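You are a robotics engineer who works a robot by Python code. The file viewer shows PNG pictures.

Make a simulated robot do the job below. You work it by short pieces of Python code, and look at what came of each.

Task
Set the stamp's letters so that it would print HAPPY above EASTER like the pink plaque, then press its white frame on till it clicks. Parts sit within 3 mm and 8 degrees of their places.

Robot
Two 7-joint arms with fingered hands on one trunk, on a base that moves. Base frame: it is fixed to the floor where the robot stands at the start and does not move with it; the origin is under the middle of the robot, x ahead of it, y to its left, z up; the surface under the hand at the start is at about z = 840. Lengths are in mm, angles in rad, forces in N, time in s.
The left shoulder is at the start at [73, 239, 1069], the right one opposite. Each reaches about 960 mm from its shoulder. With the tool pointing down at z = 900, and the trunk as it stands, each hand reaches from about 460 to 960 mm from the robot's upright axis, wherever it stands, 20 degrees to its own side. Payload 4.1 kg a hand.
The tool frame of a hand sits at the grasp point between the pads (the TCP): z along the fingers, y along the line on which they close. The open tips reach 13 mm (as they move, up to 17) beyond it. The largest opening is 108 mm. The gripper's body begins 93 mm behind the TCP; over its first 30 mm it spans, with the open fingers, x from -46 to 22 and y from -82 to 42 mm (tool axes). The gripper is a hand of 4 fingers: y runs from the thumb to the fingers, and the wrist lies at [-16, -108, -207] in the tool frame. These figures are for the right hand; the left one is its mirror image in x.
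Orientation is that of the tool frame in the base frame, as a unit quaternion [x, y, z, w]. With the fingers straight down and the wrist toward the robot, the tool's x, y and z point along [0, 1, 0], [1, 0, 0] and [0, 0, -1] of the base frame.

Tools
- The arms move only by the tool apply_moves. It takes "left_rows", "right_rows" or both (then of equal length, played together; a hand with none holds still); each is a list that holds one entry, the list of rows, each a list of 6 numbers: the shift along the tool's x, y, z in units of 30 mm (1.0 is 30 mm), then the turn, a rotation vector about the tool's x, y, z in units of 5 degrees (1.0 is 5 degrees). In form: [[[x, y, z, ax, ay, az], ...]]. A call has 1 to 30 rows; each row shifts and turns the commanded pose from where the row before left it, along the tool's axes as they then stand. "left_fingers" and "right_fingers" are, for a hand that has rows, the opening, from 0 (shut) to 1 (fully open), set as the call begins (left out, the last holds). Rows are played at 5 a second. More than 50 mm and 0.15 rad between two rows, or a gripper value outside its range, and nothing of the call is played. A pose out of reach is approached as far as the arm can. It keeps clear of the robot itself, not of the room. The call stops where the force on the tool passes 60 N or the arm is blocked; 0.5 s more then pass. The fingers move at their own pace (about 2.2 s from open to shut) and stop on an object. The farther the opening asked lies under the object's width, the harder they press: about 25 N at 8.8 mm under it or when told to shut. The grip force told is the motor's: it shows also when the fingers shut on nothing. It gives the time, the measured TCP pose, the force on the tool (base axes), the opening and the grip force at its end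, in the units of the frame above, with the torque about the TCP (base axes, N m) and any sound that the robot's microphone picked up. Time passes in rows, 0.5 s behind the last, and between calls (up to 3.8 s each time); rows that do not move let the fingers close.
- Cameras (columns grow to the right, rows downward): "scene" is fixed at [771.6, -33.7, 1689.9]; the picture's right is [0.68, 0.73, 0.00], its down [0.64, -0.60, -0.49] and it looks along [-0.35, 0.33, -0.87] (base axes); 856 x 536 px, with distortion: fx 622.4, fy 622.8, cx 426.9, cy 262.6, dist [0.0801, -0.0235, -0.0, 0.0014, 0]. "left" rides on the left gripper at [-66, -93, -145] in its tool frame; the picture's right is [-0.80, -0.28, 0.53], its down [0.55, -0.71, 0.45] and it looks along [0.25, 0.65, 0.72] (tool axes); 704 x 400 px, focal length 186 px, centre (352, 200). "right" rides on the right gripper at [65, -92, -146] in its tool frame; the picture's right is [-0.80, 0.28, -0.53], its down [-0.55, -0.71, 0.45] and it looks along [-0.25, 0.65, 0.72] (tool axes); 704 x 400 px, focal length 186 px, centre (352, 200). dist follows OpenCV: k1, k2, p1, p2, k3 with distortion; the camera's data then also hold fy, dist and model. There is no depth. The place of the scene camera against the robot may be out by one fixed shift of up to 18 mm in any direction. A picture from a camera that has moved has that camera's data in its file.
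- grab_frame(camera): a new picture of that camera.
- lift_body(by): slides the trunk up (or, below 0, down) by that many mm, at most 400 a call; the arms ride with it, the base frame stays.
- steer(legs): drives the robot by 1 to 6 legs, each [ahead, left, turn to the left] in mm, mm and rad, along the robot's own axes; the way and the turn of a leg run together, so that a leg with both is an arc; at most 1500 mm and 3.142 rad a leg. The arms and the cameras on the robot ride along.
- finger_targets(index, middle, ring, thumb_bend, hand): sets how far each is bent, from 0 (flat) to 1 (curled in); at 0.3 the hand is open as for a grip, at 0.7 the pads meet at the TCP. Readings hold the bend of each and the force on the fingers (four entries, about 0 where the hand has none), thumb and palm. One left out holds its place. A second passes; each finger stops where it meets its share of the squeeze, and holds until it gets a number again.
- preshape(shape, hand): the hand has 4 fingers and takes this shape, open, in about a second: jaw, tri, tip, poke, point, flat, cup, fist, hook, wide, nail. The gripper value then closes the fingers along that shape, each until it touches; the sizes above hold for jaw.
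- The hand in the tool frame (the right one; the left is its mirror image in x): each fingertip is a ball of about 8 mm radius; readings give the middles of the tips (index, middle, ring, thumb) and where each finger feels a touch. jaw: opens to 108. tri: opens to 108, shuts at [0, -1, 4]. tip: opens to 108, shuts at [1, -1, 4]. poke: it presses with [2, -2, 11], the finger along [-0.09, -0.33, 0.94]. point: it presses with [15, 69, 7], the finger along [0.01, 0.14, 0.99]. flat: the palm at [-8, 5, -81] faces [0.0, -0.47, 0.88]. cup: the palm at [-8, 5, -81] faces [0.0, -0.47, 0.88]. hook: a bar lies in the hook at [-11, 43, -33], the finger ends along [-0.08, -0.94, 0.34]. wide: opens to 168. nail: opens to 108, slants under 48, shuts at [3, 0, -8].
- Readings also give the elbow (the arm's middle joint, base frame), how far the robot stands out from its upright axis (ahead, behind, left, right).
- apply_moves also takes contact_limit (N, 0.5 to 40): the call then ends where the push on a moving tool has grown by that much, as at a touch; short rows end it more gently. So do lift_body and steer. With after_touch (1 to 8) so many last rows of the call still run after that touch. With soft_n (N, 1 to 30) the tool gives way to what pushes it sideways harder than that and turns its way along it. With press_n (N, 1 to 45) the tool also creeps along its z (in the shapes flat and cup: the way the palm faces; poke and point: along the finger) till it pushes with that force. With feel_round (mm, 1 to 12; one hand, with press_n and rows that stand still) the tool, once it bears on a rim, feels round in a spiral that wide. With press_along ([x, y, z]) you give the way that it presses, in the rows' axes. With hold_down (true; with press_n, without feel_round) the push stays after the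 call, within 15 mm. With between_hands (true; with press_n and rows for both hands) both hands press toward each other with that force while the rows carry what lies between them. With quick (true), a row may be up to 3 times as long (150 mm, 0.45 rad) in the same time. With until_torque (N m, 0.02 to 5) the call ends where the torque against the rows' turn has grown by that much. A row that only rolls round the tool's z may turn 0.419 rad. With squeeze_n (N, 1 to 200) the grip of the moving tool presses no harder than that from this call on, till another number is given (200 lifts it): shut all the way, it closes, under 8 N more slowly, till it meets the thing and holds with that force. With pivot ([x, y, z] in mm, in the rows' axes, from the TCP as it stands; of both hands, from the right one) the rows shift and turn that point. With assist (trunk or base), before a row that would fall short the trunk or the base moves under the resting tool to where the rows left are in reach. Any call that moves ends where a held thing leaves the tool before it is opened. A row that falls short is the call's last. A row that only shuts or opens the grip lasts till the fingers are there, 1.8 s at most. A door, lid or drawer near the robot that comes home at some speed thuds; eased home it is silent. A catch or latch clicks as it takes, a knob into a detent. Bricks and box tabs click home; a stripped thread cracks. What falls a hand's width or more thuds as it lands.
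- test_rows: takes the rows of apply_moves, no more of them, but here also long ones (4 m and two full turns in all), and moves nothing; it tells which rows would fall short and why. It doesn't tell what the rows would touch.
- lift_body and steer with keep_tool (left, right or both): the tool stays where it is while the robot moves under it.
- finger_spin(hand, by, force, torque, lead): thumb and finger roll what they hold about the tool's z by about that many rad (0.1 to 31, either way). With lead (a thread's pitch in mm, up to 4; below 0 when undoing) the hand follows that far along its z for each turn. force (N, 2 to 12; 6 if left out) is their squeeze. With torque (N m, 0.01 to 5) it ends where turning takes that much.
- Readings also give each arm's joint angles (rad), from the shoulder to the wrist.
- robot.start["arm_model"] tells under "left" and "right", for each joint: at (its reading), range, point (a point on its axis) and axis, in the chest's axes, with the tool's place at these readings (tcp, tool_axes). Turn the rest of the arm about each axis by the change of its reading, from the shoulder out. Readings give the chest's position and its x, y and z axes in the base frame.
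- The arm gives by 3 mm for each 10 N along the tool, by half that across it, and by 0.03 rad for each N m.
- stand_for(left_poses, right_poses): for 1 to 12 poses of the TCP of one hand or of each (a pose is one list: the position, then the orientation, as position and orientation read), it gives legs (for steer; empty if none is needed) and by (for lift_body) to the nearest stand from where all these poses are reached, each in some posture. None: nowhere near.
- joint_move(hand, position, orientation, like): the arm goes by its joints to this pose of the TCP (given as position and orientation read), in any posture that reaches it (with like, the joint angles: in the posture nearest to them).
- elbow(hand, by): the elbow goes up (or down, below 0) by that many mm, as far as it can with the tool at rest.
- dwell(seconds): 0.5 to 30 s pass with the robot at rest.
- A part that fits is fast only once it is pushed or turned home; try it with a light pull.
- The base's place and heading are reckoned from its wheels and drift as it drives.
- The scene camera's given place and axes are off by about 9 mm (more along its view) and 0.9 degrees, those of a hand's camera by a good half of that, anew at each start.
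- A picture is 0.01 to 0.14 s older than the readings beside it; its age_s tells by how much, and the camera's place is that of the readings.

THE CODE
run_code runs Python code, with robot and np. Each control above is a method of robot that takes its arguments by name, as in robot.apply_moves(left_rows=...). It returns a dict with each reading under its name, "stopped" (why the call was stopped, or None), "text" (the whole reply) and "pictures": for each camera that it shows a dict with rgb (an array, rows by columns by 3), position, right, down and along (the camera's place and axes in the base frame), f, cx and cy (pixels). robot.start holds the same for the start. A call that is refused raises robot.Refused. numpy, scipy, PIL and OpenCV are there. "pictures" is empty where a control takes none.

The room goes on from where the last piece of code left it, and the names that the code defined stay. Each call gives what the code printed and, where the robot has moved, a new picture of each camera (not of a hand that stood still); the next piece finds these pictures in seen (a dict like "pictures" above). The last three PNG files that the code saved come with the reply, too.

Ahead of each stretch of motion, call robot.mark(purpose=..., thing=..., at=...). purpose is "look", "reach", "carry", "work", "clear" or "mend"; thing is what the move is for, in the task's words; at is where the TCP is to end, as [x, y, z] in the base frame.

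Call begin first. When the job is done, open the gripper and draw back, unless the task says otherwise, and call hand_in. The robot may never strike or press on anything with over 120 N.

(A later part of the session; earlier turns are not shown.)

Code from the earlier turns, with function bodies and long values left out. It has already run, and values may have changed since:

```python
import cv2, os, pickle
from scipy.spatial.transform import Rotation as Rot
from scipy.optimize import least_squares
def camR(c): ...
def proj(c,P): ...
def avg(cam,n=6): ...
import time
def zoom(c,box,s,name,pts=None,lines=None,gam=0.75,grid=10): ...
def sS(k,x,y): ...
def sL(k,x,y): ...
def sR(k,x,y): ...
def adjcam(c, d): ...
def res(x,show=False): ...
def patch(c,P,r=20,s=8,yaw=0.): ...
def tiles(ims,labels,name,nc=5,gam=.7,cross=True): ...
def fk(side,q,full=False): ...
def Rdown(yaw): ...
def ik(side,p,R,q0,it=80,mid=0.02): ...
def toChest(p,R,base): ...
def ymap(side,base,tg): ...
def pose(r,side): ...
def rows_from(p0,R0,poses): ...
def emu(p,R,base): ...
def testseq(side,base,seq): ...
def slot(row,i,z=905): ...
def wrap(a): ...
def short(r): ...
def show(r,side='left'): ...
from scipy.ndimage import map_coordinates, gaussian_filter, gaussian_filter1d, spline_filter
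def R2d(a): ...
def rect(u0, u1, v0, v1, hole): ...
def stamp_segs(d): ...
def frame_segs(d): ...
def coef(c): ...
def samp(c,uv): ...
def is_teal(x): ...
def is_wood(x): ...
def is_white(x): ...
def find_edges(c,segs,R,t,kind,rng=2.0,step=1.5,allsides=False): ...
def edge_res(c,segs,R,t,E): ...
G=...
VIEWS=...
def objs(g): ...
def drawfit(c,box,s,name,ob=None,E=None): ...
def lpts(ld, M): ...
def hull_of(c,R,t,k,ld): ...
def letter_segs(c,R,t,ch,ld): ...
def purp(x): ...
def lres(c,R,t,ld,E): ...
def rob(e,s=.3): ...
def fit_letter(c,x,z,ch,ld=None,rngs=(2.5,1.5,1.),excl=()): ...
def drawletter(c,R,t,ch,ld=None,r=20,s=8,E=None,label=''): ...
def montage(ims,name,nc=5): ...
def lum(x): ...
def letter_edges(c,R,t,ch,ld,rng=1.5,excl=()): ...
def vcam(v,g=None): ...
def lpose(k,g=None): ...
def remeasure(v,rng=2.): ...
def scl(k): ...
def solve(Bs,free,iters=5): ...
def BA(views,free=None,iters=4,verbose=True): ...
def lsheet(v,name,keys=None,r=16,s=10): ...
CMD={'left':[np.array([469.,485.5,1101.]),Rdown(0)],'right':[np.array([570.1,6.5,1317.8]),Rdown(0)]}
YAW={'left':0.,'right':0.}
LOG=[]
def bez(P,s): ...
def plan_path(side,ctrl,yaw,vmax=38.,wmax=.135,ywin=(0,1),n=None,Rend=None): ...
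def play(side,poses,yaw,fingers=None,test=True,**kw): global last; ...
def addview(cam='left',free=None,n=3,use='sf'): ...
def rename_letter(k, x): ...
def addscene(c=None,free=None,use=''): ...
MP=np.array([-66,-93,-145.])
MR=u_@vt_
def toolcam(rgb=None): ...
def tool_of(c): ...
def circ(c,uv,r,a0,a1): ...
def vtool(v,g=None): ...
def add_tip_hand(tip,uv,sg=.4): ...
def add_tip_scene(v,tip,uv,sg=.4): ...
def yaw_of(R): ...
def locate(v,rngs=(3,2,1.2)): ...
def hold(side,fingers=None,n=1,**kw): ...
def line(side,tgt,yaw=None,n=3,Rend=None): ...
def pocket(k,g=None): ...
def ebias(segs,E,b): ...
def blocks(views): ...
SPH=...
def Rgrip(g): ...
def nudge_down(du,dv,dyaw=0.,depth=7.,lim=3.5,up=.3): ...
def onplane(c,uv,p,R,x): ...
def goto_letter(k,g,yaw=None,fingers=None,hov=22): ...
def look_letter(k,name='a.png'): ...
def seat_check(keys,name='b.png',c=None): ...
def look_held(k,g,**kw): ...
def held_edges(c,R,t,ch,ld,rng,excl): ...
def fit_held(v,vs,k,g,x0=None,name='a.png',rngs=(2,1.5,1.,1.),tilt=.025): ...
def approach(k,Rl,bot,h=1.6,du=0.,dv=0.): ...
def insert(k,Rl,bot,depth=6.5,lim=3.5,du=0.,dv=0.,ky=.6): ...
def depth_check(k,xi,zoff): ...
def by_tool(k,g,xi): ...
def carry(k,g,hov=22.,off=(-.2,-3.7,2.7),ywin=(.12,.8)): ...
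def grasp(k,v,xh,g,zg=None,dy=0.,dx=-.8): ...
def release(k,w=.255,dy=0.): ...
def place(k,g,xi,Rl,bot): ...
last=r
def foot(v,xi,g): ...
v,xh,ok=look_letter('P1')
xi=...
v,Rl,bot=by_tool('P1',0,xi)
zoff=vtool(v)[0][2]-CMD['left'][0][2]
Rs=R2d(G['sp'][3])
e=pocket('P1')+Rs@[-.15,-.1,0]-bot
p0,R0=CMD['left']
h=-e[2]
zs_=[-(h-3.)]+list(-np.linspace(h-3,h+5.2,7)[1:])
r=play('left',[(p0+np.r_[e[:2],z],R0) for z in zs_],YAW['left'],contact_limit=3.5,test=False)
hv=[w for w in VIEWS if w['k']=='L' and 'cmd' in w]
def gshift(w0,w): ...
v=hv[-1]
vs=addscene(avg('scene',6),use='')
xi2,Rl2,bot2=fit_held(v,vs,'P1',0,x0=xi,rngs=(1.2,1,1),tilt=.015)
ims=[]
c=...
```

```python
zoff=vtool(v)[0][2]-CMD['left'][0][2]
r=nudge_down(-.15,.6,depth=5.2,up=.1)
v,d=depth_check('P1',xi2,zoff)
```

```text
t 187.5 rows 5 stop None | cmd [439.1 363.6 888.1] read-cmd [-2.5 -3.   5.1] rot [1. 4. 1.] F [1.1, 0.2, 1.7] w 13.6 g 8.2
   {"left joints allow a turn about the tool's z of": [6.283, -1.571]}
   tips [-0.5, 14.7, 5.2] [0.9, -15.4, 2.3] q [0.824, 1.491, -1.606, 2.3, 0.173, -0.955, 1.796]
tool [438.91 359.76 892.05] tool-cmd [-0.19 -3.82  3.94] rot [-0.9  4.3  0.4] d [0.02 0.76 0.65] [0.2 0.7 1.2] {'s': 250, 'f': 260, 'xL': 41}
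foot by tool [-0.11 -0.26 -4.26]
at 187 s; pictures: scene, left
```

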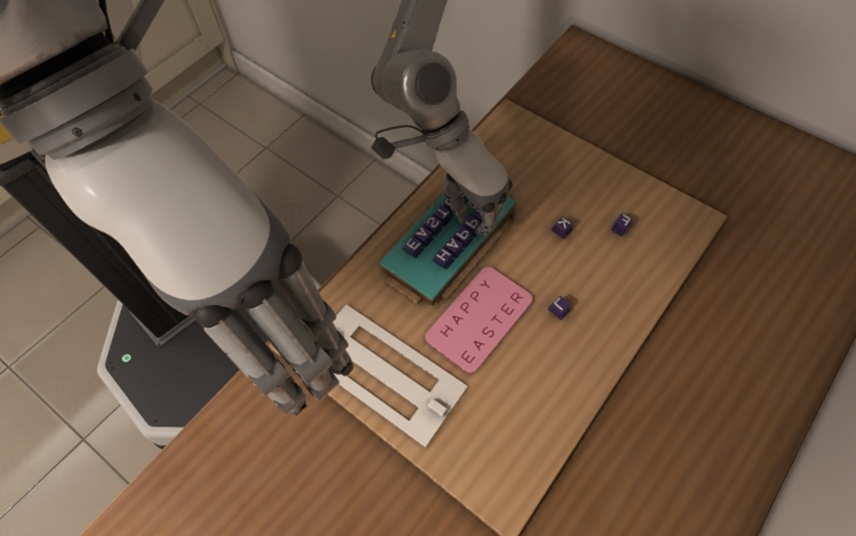

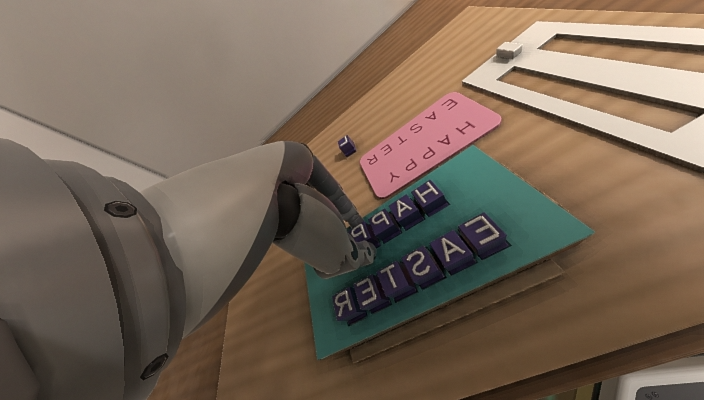

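```python
t=time.time()
use=[w for w in VIEWS if w['k']!='S' or w['id'] in('d0','d6')]
hv=[w for w in use if 'cmd' in w]
keep=set(id(w) for w in use if 'cmd' not in w); lastp=None
for w in hv:
    p_=vtool(w)[0]
    if lastp is None or np.linalg.norm(p_-lastp)>15: keep.add(id(w)); lastp=p_
use=[w for w in use if id(w) in keep]; print(len(use))
Gold={k:a.copy() for k,a in G.items()}
Bs=blocks(use); free=sorted({k for b in Bs for k in b[0]}); sd=solve(Bs,free,3)
for k in free:
    if k[0] not in 'dx': print(k,G[k].round(4).tolist(),'+-',sd[k].round(3).tolist())
D=np.array([G[w['id']] for w in use if w['k']=='L']); print(D.std(0),time.time()-t)
Rf=R2d(G['fp'][3]); ims=[]
for sgn in(1,-1):
    P=G['fp'][:3]+Rf@[0,sgn*90,6]; sc=[]
    for w in use:
        c=vcam(w); uv=proj(c,P); z=(P-c['position'])@c['along']
        if z>20 and 40<uv[0]<c['rgb'].shape[1]-40 and 30<uv[1]<370 and w['k']=='L' and not(uv[0]<385 and 140<uv[1]<330): sc.append((z,w['id'],w))
    sc.sort(key=lambda a:a[0]); print([(round(a[0]),a[1]) for a in sc[:8]],P)
    for z,i,w in sc[:3]:
        c=vcam(w); u,vv=proj(c,P).round().astype(int); ims.append(zoom(c,(u-40,vv-32,u+40,vv+32),7,None,gam=1.))
montage(ims,'a.png',3)
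```

```text
39
L [-9.3703, 1.5727, 3.3504, 0.0013, 0.0002, 0.0011] +- [0.318, 0.318, 0.555, 0.001, 0.001, 0.001]
R [1.9556, 4.1453, 9.9751, -0.0055, -0.0046, -0.0015] +- [1.221, 1.137, 1.345, 0.002, 0.002, 0.002]
S [0.8591, 4.664, 0.8364, 0.0064, -0.0094, 0.019] +- [1.257, 1.251, 1.157, 0.001, 0.001, 0.001]
bL [0.0611, -0.1141, -0.0131, -0.0698] +- [0.092, 0.066, 0.079, 0.031]
bR [0.0984, -0.0723, 0.0174, -0.0701] +- [0.1, 0.081, 0.064, 0.049]
bS [0.2686, 0.105, 0.1174, -0.0042] +- [0.089, 0.066, 0.099, 0.049]
fd [215.974, 100.2179, 141.8356, 21.9223, 23.9539] +- [0.327, 0.247, 0.202, 0.195, 0.031]
fp [508.2784, 114.5828, 855.2945, 1.7577] +- [0.37, 0.367, 0.626, 0.001]
ld [9.8151, 9.7051, 21.1365, 12.7029, 5.9569, 5.8118, 7.2186, 1.6655] +- [0.036, 0.032, 0.102, 0.04, 0.208, 0.037, 0.039, 0.062]
odo [-1.4146, 0.4324, 0.0007] +- [0.886, 0.907, 0.001]
sd [216.5211, 100.5406, 23.787, 20.3882, 26.4209, 23.9776] +- [0.273, 0.171, 0.033, 0.223, 0.199, 0.043]
sp [418.8679, 333.2492, 877.7908, 0.1443] +- [0.237, 0.236, 0.615, 0.001]
zl [872.9192] +- [0.614]
[0.598 0.633 0.596 0.001 0.001 0.001] 10.829810857772827
[(126, 'd9'), (140, 'd36'), (143, 'd30'), (148, 'd24'), (150, 'd34'), (156, 'd28'), (157, 'd16'), (163, 'd22')] [419.845  97.862 861.294]
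[(162, 'd77'), (224, 'd80'), (232, 'd67'), (235, 'd78'), (245, 'd9'), (248, 'd65'), (251, 'd39'), (253, 'd42')] [596.712 131.303 861.294]
at 187 s; pictures: a.png
```

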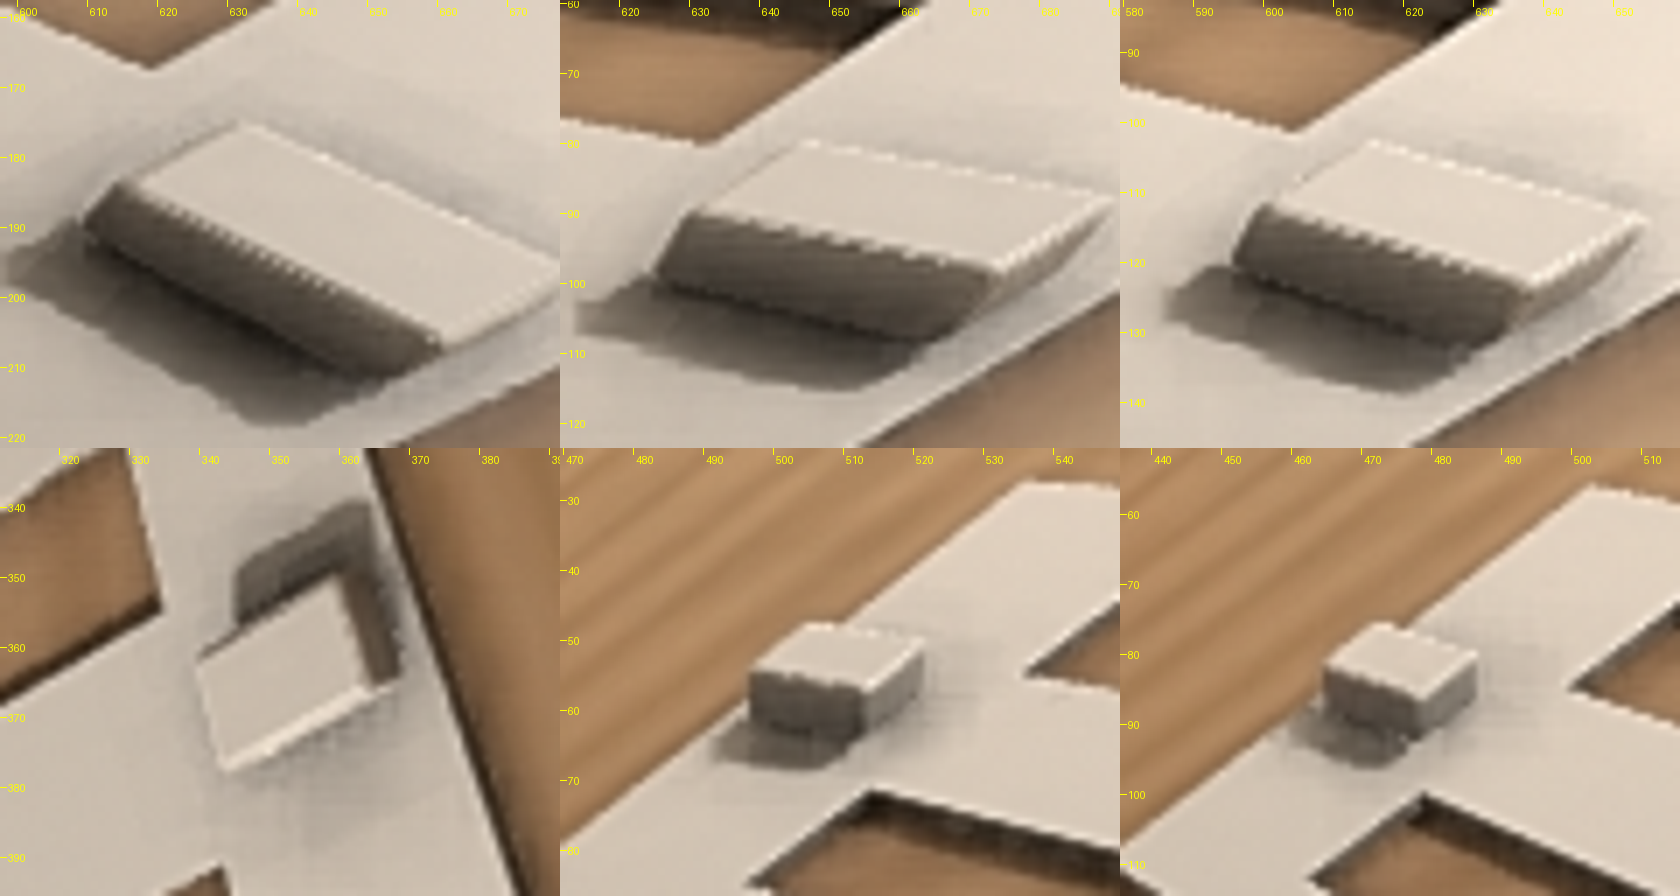

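```python
VD={w['id']:w for w in VIEWS}
def cp(u0,v0,ox,oy,x,y): return np.array([u0+(x-ox)/7-.5,v0+(y-oy)/7-.5])
# frame axes: u across, v along. (view, knob sign, u sign, v sign, top?, pixel)
KO=[('d9',1,1,-1,1,cp(598,158,0,0,122,182)),('d9',1,-1,-1,1,cp(598,158,0,0,245,121)),('d9',1,1,1,1,cp(598,158,0,0,445,348)),('d9',1,1,-1,0,cp(598,158,0,0,83,222)),('d9',1,1,1,0,cp(598,158,0,0,400,378)),
('d36',1,1,-1,1,cp(612,60,560,0,690,212)),('d36',1,-1,-1,1,cp(612,60,560,0,808,140)),('d36',1,-1,1,1,cp(612,60,560,0,1113,200)),('d36',1,1,1,1,cp(612,60,560,0,995,270)),('d36',1,1,-1,0,cp(612,60,560,0,655,275)),('d36',1,1,1,0,cp(612,60,560,0,935,342)),
('d77',-1,1,1,1,cp(312,332,0,448,197,660)),('d77',-1,1,-1,1,cp(312,332,0,448,335,575)),('d77',-1,-1,-1,1,cp(312,332,0,448,372,688)),('d77',-1,-1,1,1,cp(312,332,0,448,225,770)),('d77',-1,-1,-1,0,cp(312,332,0,448,400,683))]
f=lambda x:np.concatenate([proj(vcam(VD[i]),G['fp'][:3]+Rf@[x[4]+a*x[2],k*x[0]+b*x[1],tp*x[3]])-uv for i,k,a,b,tp,uv in KO])
o=least_squares(f,[90,10,5,10,0]); print(o.x,np.abs(o.fun).max()); KN=o.x
print('right cam in tool',pose(last,'right')[1].T@(avg('right',1)['position']-pose(last,'right')[0]))
print(last['right_joint angles'],last['left_joint angles'])
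```

```text
[92.173 11.414  5.235  8.883 -0.54 ] 2.3392322195657016
right cam in tool [  65.986  -91.414 -146.229]
[1.798, 0.695, -0.986, 1.464, -1.888, 1.709, -2.053] [0.824, 1.491, -1.606, 2.3, 0.173, -0.955, 1.796]
at 187 s; pictures: none, as the robot has not moved
```

```python
fy=G['fp'][3]-np.pi; sy=G['sp'][3]
def both_at(c,yaw,z,toe=0.):
    return (np.r_[c[:2],z]+R2d(yaw)@[0,92,0],Rdown(yaw-toe)),(np.r_[c[:2],z]+R2d(yaw)@[0,-92,0],Rdown(yaw+toe))
def test_both(toe=0.,base=None,pre=None):
    fc=G['fp'][:2];sc=G['sp'][:2]
    Ls_=[(CMD['left'][0]+[0,0,60],CMD['left'][1])];Rs_=[(CMD['right'][0],CMD['right'][1])]
    a,b=both_at(fc,fy,950,toe)
    for s in(.33,.66):
        Ls_.append((Ls_[0][0]+(a[0]-Ls_[0][0])*s,Rdown(YAW['left']+(fy-toe-YAW['left'])*s)));Rs_.append((Rs_[0][0]+(b[0]-Rs_[0][0])*s,Rdown((fy+toe)*s)))
    seq=[(fc,fy,950),(fc,fy,867),(fc,fy,920)]+[(fc+(sc-fc)*s,fy+(sy-fy)*s,925) for s in(.2,.4,.6,.8,1)]+[(sc,sy,888)]
    for c_,y_,z_ in seq:
        a,b=both_at(c_,y_,z_,toe);Ls_.append(a);Rs_.append(b)
    t=robot.test_rows(left_rows=[rows_from(*CMD['left'],Ls_)],right_rows=[rows_from(*CMD['right'],Rs_)])
    return t
for toe in(0,.17,-.17): print(toe,test_both(toe)['text'][:900],'\n')
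```

```text
0 every row is in reach
left fingertips at the last pose, as now bent (base frame): [[418.0, 423.0, 887.0], [399.0, 431.0, 955.0], [394.0, 448.0, 963.0], [387.0, 420.0, 889.0]]
right fingertips at the last pose, as now bent (base frame): [[488.0, 258.0, 886.0], [492.0, 239.0, 886.0], [494.0, 221.0, 890.0], [369.0, 224.0, 888.0]] 

0.17 every row is in reach
left fingertips at the last pose, as now bent (base frame): [[418.0, 421.0, 887.0], [400.0, 431.0, 955.0], [399.0, 449.0, 963.0], [387.0, 423.0, 889.0]]
right fingertips at the last pose, as now bent (base frame): [[484.0, 267.0, 886.0], [491.0, 250.0, 886.0], [496.0, 233.0, 890.0], [373.0, 215.0, 888.0]] 

-0.17 every row is in reach
left fingertips at the last pose, as now bent (base frame): [[417.0, 426.0, 887.0], [397.0, 430.0, 955.0], [390.0, 446.0, 963.0], [388.0, 417.0, 889.0]]
right fingertips at the last pose, as now bent (base frame): [[490.0, 247.0, 886.0], [490.0, 228.0, 886.0], [490.0, 210.0, 890.0], [367.0, 235.0, 888.0]]
at 187 s; pictures: scene
```

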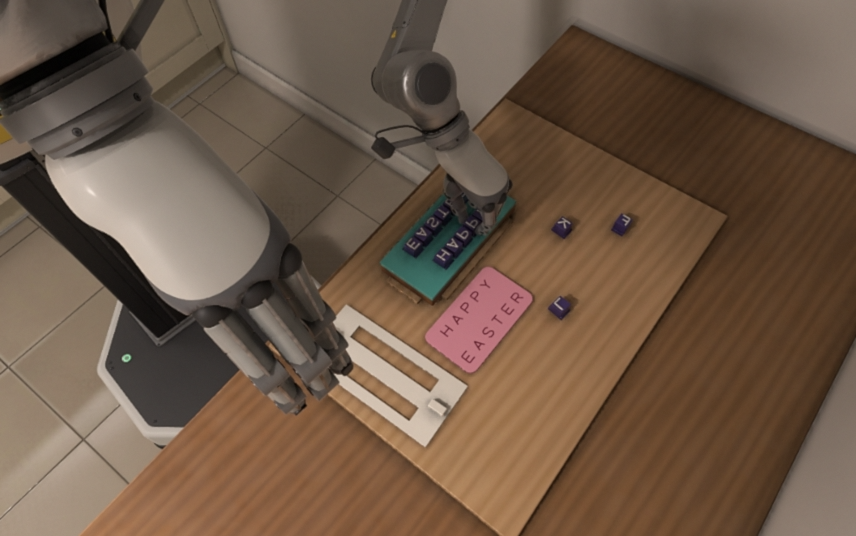

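```python
def both_at(c,yaw,z,toe=0.,hs=None):
    hs=HS if hs is None else hs
    return (np.r_[c[:2],z]+R2d(yaw)@[0,hs,0],Rdown(yaw-toe)),(np.r_[c[:2],z]+R2d(yaw)@[0,-hs,0],Rdown(yaw+toe))
for HS in(85,75,65,50,30): print(HS,short(test_both()),'\n')
HS=92
```

```text
85 every row is in reach 

75 every row is in reach 

65 every row is in reach 

50 left hand would fall short: row 4 (row 4: the arm would meet the other arm; short by 46.0 mm and 0.244 rad; another posture of the arm reaches the last pose; with assist the robot looks for a place from which the rows are in reach)
right hand would fall short: row 4 (row 4: the arm would meet the other arm; short by 57.0 mm and  

30 left hand would fall short: row 4 (row 4: the arm would meet the other arm; short by 35.0 mm and 0.192 rad; another posture of the arm reaches the last pose; with assist the robot looks for a place from which the rows are in reach)
right hand would fall short: row 4 (row 4: the arm would meet the other arm; short by 57.0 mm and
at 187 s; pictures: scene
```

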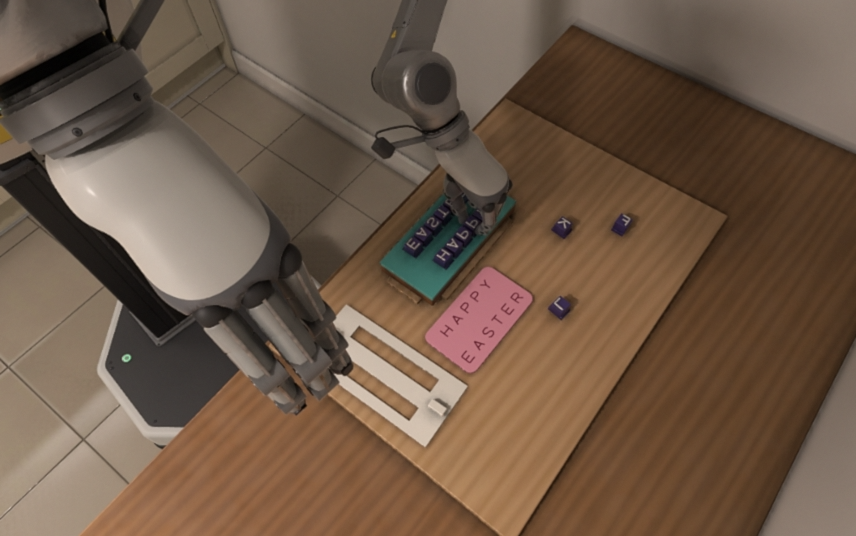

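```python
MOUNT={'L':(MP,MR)}
M_=np.array([[-0.798,0.2825,-0.532],[-0.549,-0.705,0.449],[-0.249,0.650,0.718]]);u_,s_,vt_=np.linalg.svd(M_);MOUNT['R']=(np.array([65,-92,-146.]),u_@vt_)
def toolcam(rgb=None,k='L'):
    mp,mr=MOUNT[k]; return dict(position=mp.copy(),right=mr[0],down=mr[1],along=mr[2],f=185.8,cx=352.,cy=200.,rgb=rgb)
def tool_of(c,k='L'):
    mp,mr=MOUNT[k]; R=camR(c).T@mr; return c['position']-R@mp,R
def vtool(v,g=None):
    g=g or G; return tool_of(adjcam(v['c'],g[v['id']]),v['k'])
SIDE={'L':'left','R':'right'}
def locate(v,rngs=(3,2,1.2)):
    for rng in rngs:
        remeasure(v,rng); BA([v],[v['id']],verbose=False,iters=4)
    s=SIDE[v['k']]; p,R=vtool(v); v['cmd']=[CMD[s][0].copy(),CMD[s][1].copy()]
    print(s,'tool',p.round(2),'tool-cmd',(p-CMD[s][0]).round(2),'rot',(Rot.from_matrix(R@CMD[s][1].T).as_rotvec()*1000).round(1),'d',G[v['id']][:3].round(2),(G[v['id']][3:]*1e3).round(1),{k:len(E) for k,E in v['E'].items()})
    return p,R
def play2(PL,PR_,yl,yr,fl=None,fr=None,test=True,**kw):
    global last
    rows={'left':rows_from(*CMD['left'],PL),'right':rows_from(*CMD['right'],PR_)}
    if test:
        t=robot.test_rows(left_rows=[rows['left']],right_rows=[rows['right']])
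        if 'every row is in reach' not in t['text']: raise RuntimeError(t['text'][:800])
    a=dict(left_rows=[rows['left']],right_rows=[rows['right']])
    if fl is not None: a['left_fingers']=float(fl)
    if fr is not None: a['right_fingers']=float(fr)
    r=robot.apply_moves(**a,**kw); last=r
    print(f"t {r['t']} rows {len(PL)} stop {r['stopped']}")
    for s,P,y in(('left',PL,yl),('right',PR_,yr)):
        p,R=pose(r,s); CMD[s]=[P[-1][0].copy(),P[-1][1].copy()]; YAW[s]=y
        print(f"  {s} cmd {P[-1][0].round(1)} read {p} rot {(Rot.from_matrix(R@P[-1][1].T).as_rotvec()*1000).round(0)} F {r[s+'_ft_force']} T {r[s+'_wrist_torque']} w {r[s+'_gripper_width']} g {r[s+'_grip_force']} ff {r[s+'_finger forces']}")
        print('     tips',r[s+'_fingertips'][0],r[s+'_fingertips'][3],'touch',r.get(s+'_touch'),'q',r[s+'_joint angles'])
    LOG.append(dict(side='both',r={k:v for k,v in r.items() if k!='pictures'}))
    ex={k:v for k,v in r.items() if not k.startswith(('left','right')) and k not in ('stopped','text','t','pictures','stands out','chest axes','trunk travel left (down, up)','robot x, y, heading','chest position')}
    if ex: print('  ',ex)
    return r
OFF=np.array([-.3,-3.,3.])
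r=release('P1',w=.25,dy=.4)
(a,Ra),(b,Rb)=both_at(G['fp'],fy,867)
robot.mark(purpose='reach',thing='white frame',at=[float(q) for q in b])
r=robot.preshape(shape='tip',hand='right'); last=r; print(r['right_fingertips'],r['right_position'])
tl=a+[0,0,28]-np.array([0,-1.5,2.5]); tr=b+[0,0,30]
pl=CMD['left'][0];pr=CMD['right'][0]
PL=plan_path('left',[pl+[0,0,55],pl+[0,0,60],tl+[0,0,60],tl+[0,0,50],tl],fy,ywin=(.15,.9),n=17)
PR_=plan_path('right',[np.array([450,40,1230.]),tr+[0,0,180],tr],fy,ywin=(0,.85),n=17)
r=play2(PL,PR_,fy,fy,fr=.235)
vl=addview('left');vr=addview('right'); locate(vl); locate(vr)
seat_check(['H','A1','P2','P1','Y','E2','A2','S','T','E1','R'])
```

```text
t 189.2 rows 2 stop None | cmd [439.5 363.6 889.1] read-cmd [-2.7 -2.5  4.3] rot [1. 7. 1.] F [-0.8, -0.3, -0.8] w 26.3 g 0.0
   {"left joints allow a turn about the tool's z of": [6.283, -1.571]}
   tips [-1.5, 17.0, 3.1] [0.3, -15.5, 2.0] q [0.827, 1.492, -1.606, 2.3, 0.18, -0.953, 1.791]
[[0.9, 57.2, 5.3], [-10.3, -3.6, -46.0], [-26.9, -7.7, -57.2], [-6.8, -61.2, 1.9]] [569.1, 5.9, 1319.2]
t 195.5 rows 17 stop None
  left cmd [598.7 133.2 892.5] read [595.9 133.  895.7] rot [-3.  6.  7.] F [0.8, 0.3, 0.0] T [-0.04, 0.01, 0.05] w 27.7 g 0.2 ff [0.0, 0.0, 0.0, 0.1, 0.1, 0.0]
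     tips [-0.1, 21.0, 3.3] [0.8, -21.1, 2.3] touch None q [1.623, 0.784, -2.358, 1.482, 0.293, 0.407, 1.168]
  right cmd [417.9  97.5 897. ] read [415.2  95.1 900.2] rot [ 0.  0. -1.] F [0.0, -0.5, -0.2] T [-0.03, 0.01, 0.01] w 26.5 g 0.1 ff [0.0, 0.0, 0.1, 0.1, 0.0, 0.0]
     tips [0.7, 19.7, 4.4] [-0.4, -21.0, 3.4] touch None q [1.676, 0.002, -1.815, 1.241, -1.522, 1.672, -0.225]
left tool [598.04 132.28 895.05] tool-cmd [-0.64 -0.89  2.55] rot [-4.6  3.   6.4] d [ 0.2   1.27 -0.85] [-0.2  0.3 -0.2] {'s': 0, 'f': 334}
right tool [417.3   96.57 901.31] tool-cmd [-0.58 -0.92  4.31] rot [0.8 0.2 3.5] d [-0.47 -1.25 -1.35] [ 0.5 -1.  -0.9] {'s': 0, 'f': 331}
 seat H [0.06 0.04 0.  ] [ 0.  -0.  -0.1] 1
 seat A1 [0.16 0.13 0.57] [ 0.3 -0.2  0.3] 20
 seat P2 [0.19 0.12 0.2 ] [ 0.1  0.1 -0.8] 24
 seat P1 [ 0.15  0.05 -0.79] [0.  0.  0.2] 15
 seat Y [ 0.15  0.02 -1.46] [-0.  -0.   0.7] 16
 seat E2 [ 0.3   0.27 -0.16] [-0.  -0.   0.2] 20
 seat A2 [0.03 0.03 0.09] [ 0.2 -0.2  1. ] 22
 seat S [ 0.3   0.21 -0.61] [-0.  -0.   0.4] 21
 seat T [0.27 0.21 0.08] [ 0.2 -0.2 -0.4] 27
 seat E1 [ 0.35  0.23 -0.35] [0.1 0.1 0.1] 19
 seat R [ 0.19  0.1  -0.78] [-0.   0.   0.4] 19
at 196 s; pictures: scene, right, left, b.png
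```

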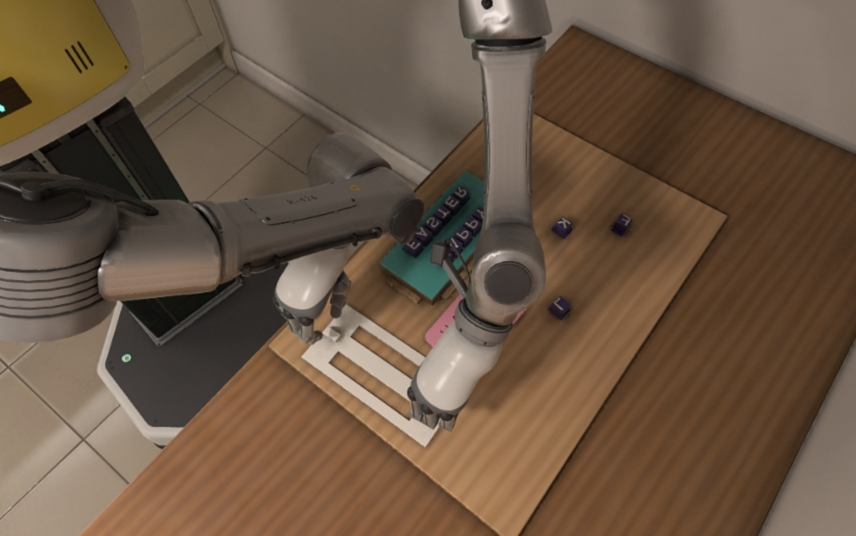

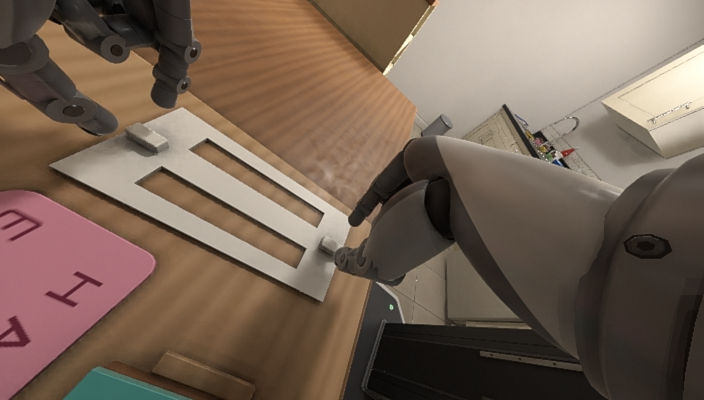

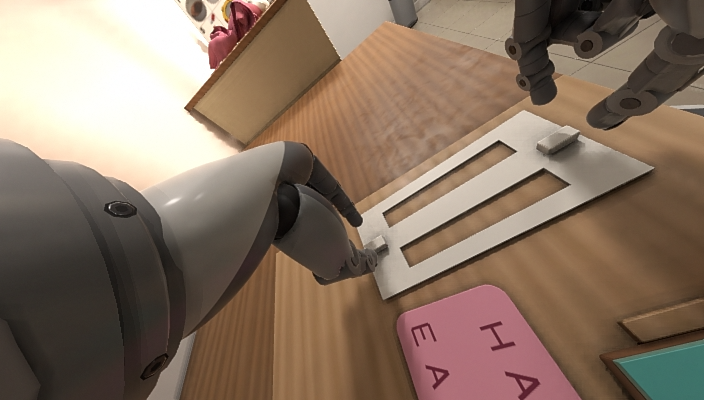

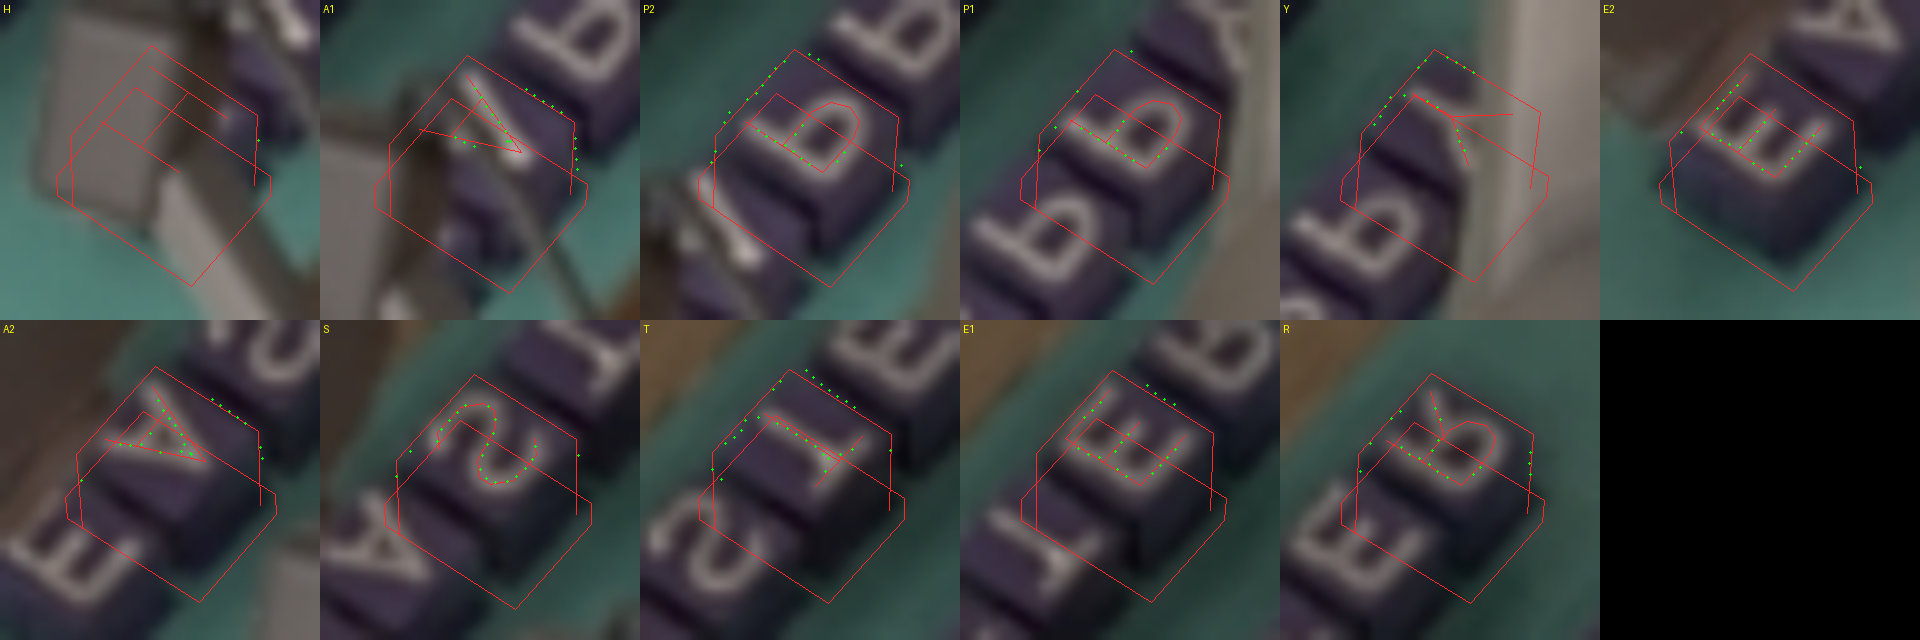

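```python
cl,cr=vcam(vl),vcam(vr); S5=avg('scene',4); cS=adjcam(S5,G['S'])
def tipsW(v,r=None):
    r=r or last; p,R=vtool(v); return [p+R@np.array(r[SIDE[v['k']]+'_fingertips'][i]) for i in(0,3)]
def knoblines(c,R,t):
    ls=[]
    for k in(1,-1):
        P=lambda a,b,z:t+R@[a*KN[2],k*KN[0]+b*KN[1],z*KN[3]]
        ls.append(proj(c,np.array([P(-1,-1,1),P(1,-1,1),P(1,1,1),P(-1,1,1),P(-1,-1,1)])))
        for a in(-1,1):
            for b in(-1,1): ls.append(proj(c,np.array([P(a,b,0),P(a,b,1)])))
    return ls
def circles(c,Ps,r=7.2):
    return [cv2.convexHull(proj(c,P+SPH*r).astype(np.float32))[:,0].tolist() for P in Ps]
Rf=R2d(G['fp'][3]); T=tipsW(vl)+tipsW(vr)
def ov(c,box,s): return zoom(c,box,s,None,lines=knoblines(c,Rf,G['fp'][:3])+[q+q[:1] for q in circles(c,T)],gam=.6)
montage([ov(cr,(305,200,385,280),10),ov(cr,(85,75,195,165),8),ov(cl,(330,200,410,280),10),ov(cl,(515,70,625,165),8)],'a.png',2)
ov(cS,(290,295,360,360),12).save('b.png')
```

```text
at 196 s; pictures: a.png, b.png
```

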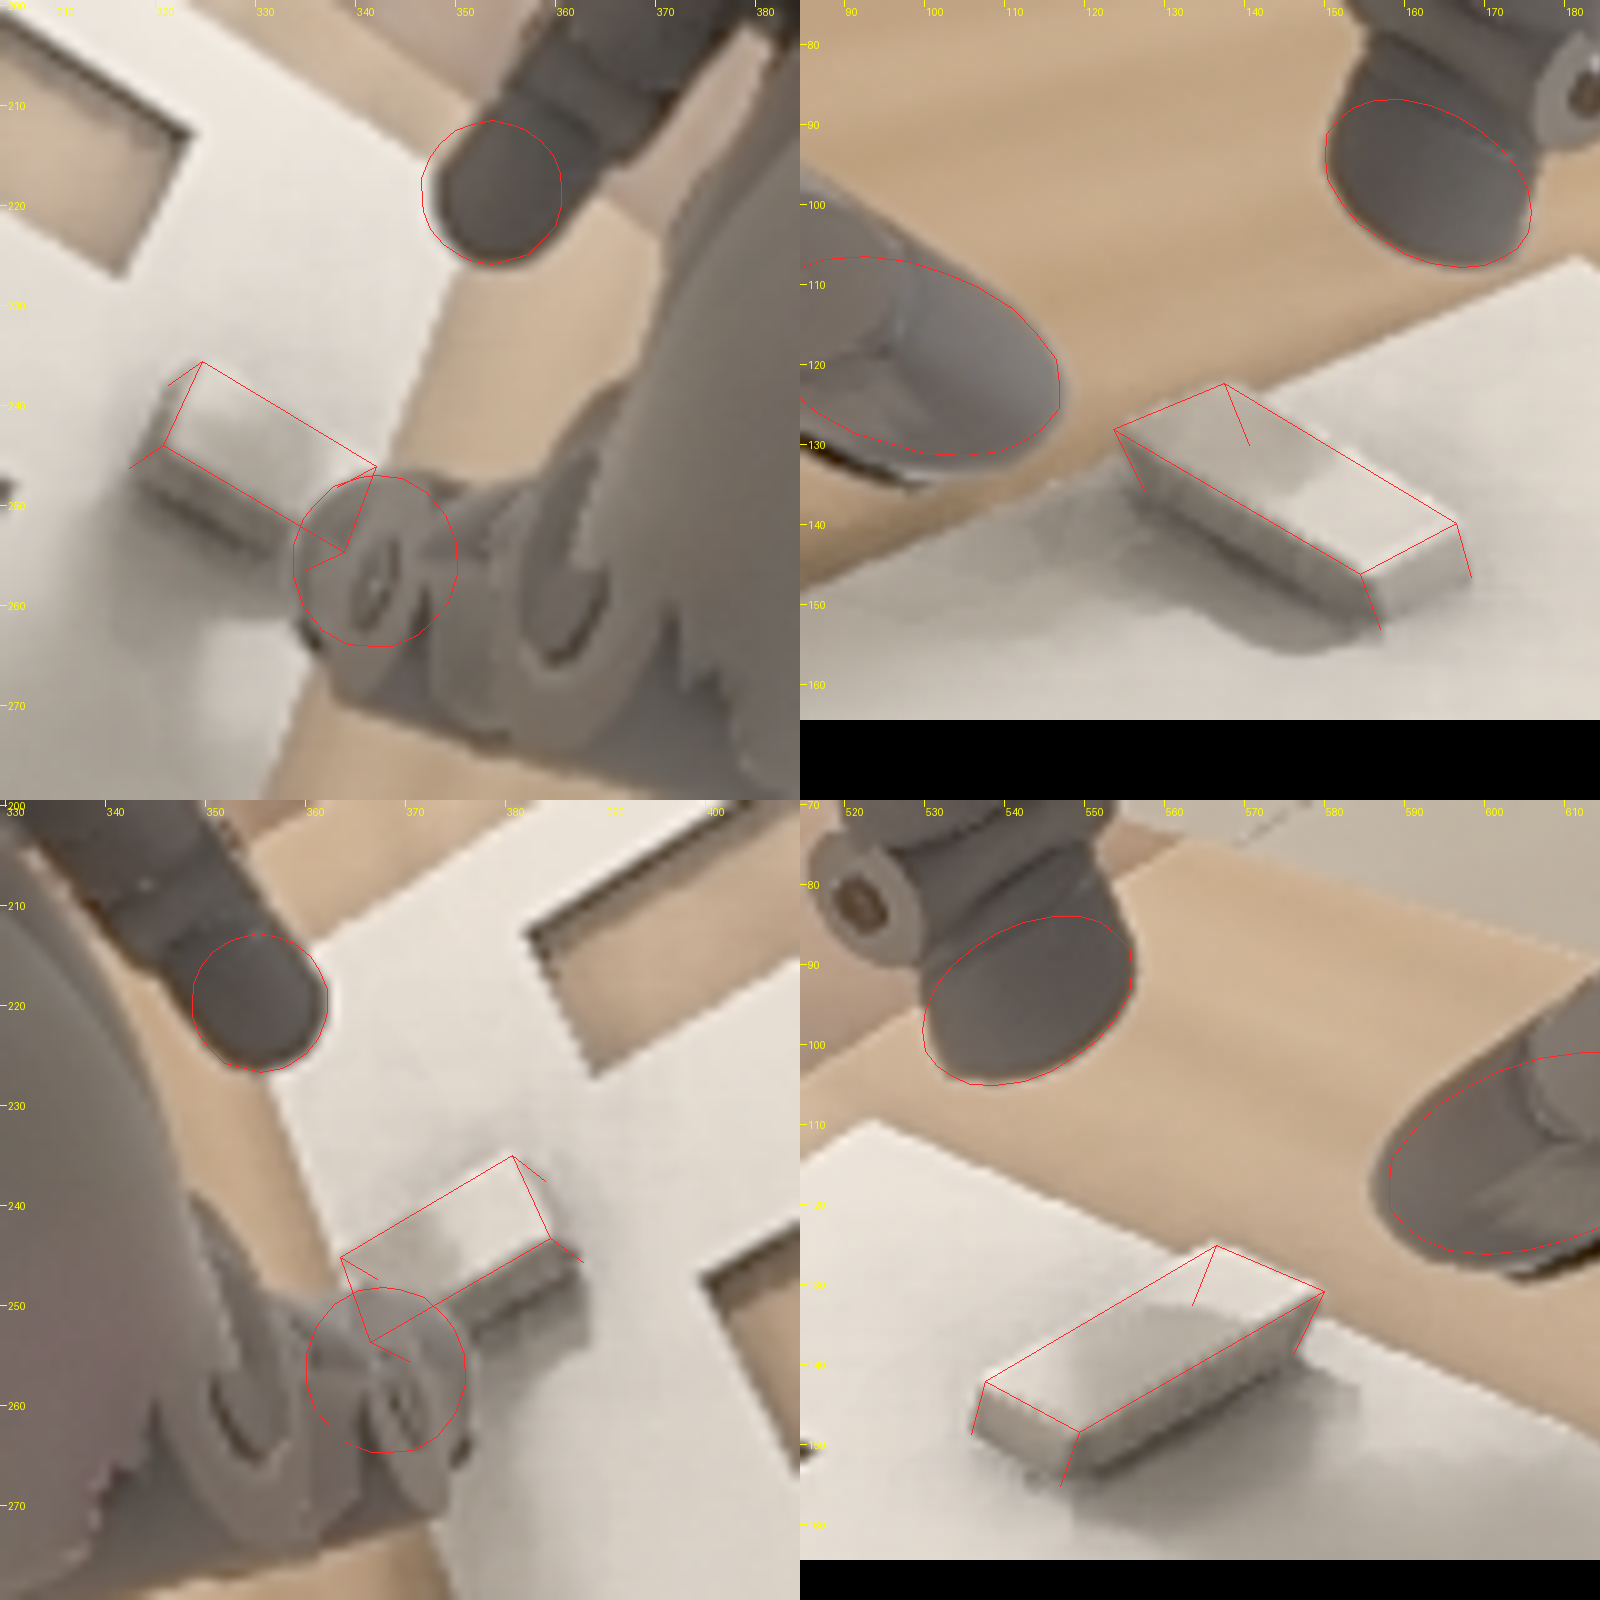

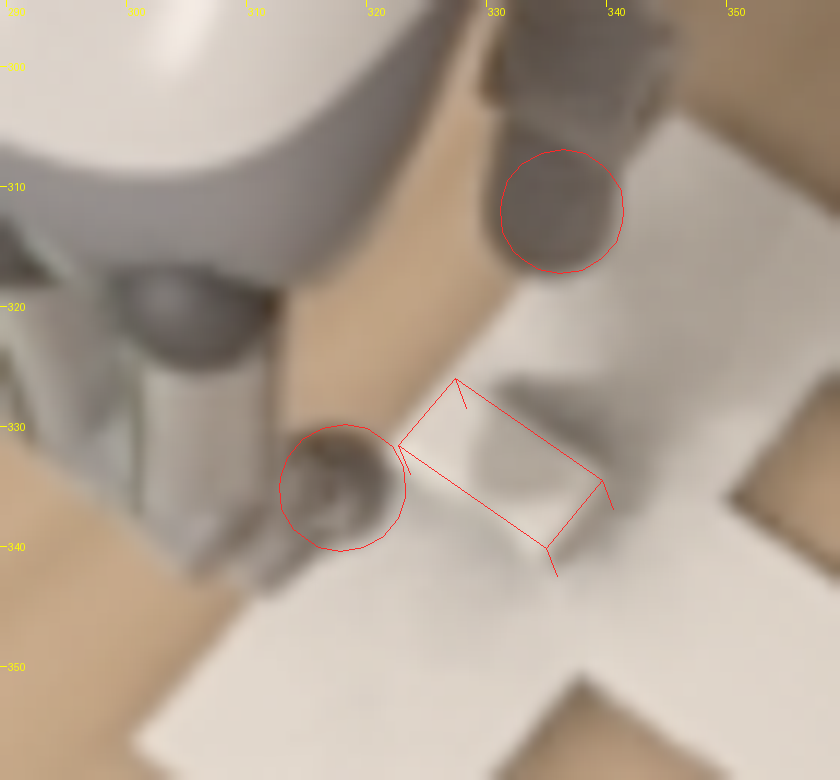

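```python
(a,Ra),(b,Rb)=both_at(G['fp'],fy,866.9)
pl,Rl_=vtool(vl); pr,Rr_=vtool(vr); pr=pr+Rr_@[-1.,0,0]
el=a-Ra@[-.3,-.5,0]-pl; er=b-Rb@[.3,-.5,0]-pr; print(el,er)
def down(side,e,fr): 
    p0,R0=CMD[side]; return [(p0+e*[min(1,f*2.5),min(1,f*2.5),f],R0) for f in fr]
fr=[.16,.32,.48,.64,.78,.88,.95,1]
r=play2(down('left',el,fr),down('right',er,fr),fy,fy,contact_limit=4)
vl=addview('left');vr=addview('right'); locate(vl); locate(vr)
cl,cr=vcam(vl),vcam(vr); T=tipsW(vl)+tipsW(vr)
montage([ov(cr,(70,110,200,200),7),ov(cl,(500,105,630,195),7)],'a.png',2)
```

```text
[  1.029  -1.042 -28.15 ] [  1.363   0.559 -34.407]
t 197.7 rows 8 stop stopped in row 8 (right hand): the force on the tool changed by as much as was asked; the commanded pose now lies on the row's line, as far along as the tool got
  left cmd [599.7 132.1 864.4] read [598.7 130.9 870.6] rot [-3.  6.  7.] F [-0.5, -1.2, -0.1] T [0.0, -0.03, 0.01] w 27.7 g 0.0 ff [0.1, 0.0, 0.1, 0.1, 0.0, 0.0]
     tips [-0.1, 21.0, 3.3] [0.8, -21.1, 2.3] touch None q [1.567, 0.757, -2.337, 1.438, 0.298, 0.4, 1.143]
  right cmd [419.2  98.  862.6] read [414.3  95.1 868.8] rot [ 0.  0. -1.] F [-0.2, 0.2, 0.6] T [0.0, 0.04, 0.03] w 27.0 g 0.0 ff [0.3, 0.0, 0.0, 0.1, 0.2, 0.0]
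     tips [0.7, 19.7, 4.4] [-0.4, -21.0, 3.4] touch [[3.6, 21.7, 12.6], None, None, None] q [1.607, -0.024, -1.822, 1.19, -1.581, 1.667, -0.234]
   {'stopped in row 8 (right hand)': "the force on the tool changed by as much as was asked; the commanded pose now lies on the row's line, as far along as the tool got"}
left tool [599.45 130.95 869.78] tool-cmd [-0.26 -1.19  5.43] rot [-6.1  3.6  6.3] d [ 0.16  0.67 -0.81] [-0.3  0.2 -0.1] {'s': 0, 'f': 296}
right tool [418.59  96.09 870.5 ] tool-cmd [-0.65 -1.96  7.91] rot [0.1 1.4 2.9] d [-0.39 -1.95 -0.67] [ 0.6 -1.1 -1. ] {'s': 0, 'f': 293}
at 198 s; pictures: scene, right, left, a.png
```

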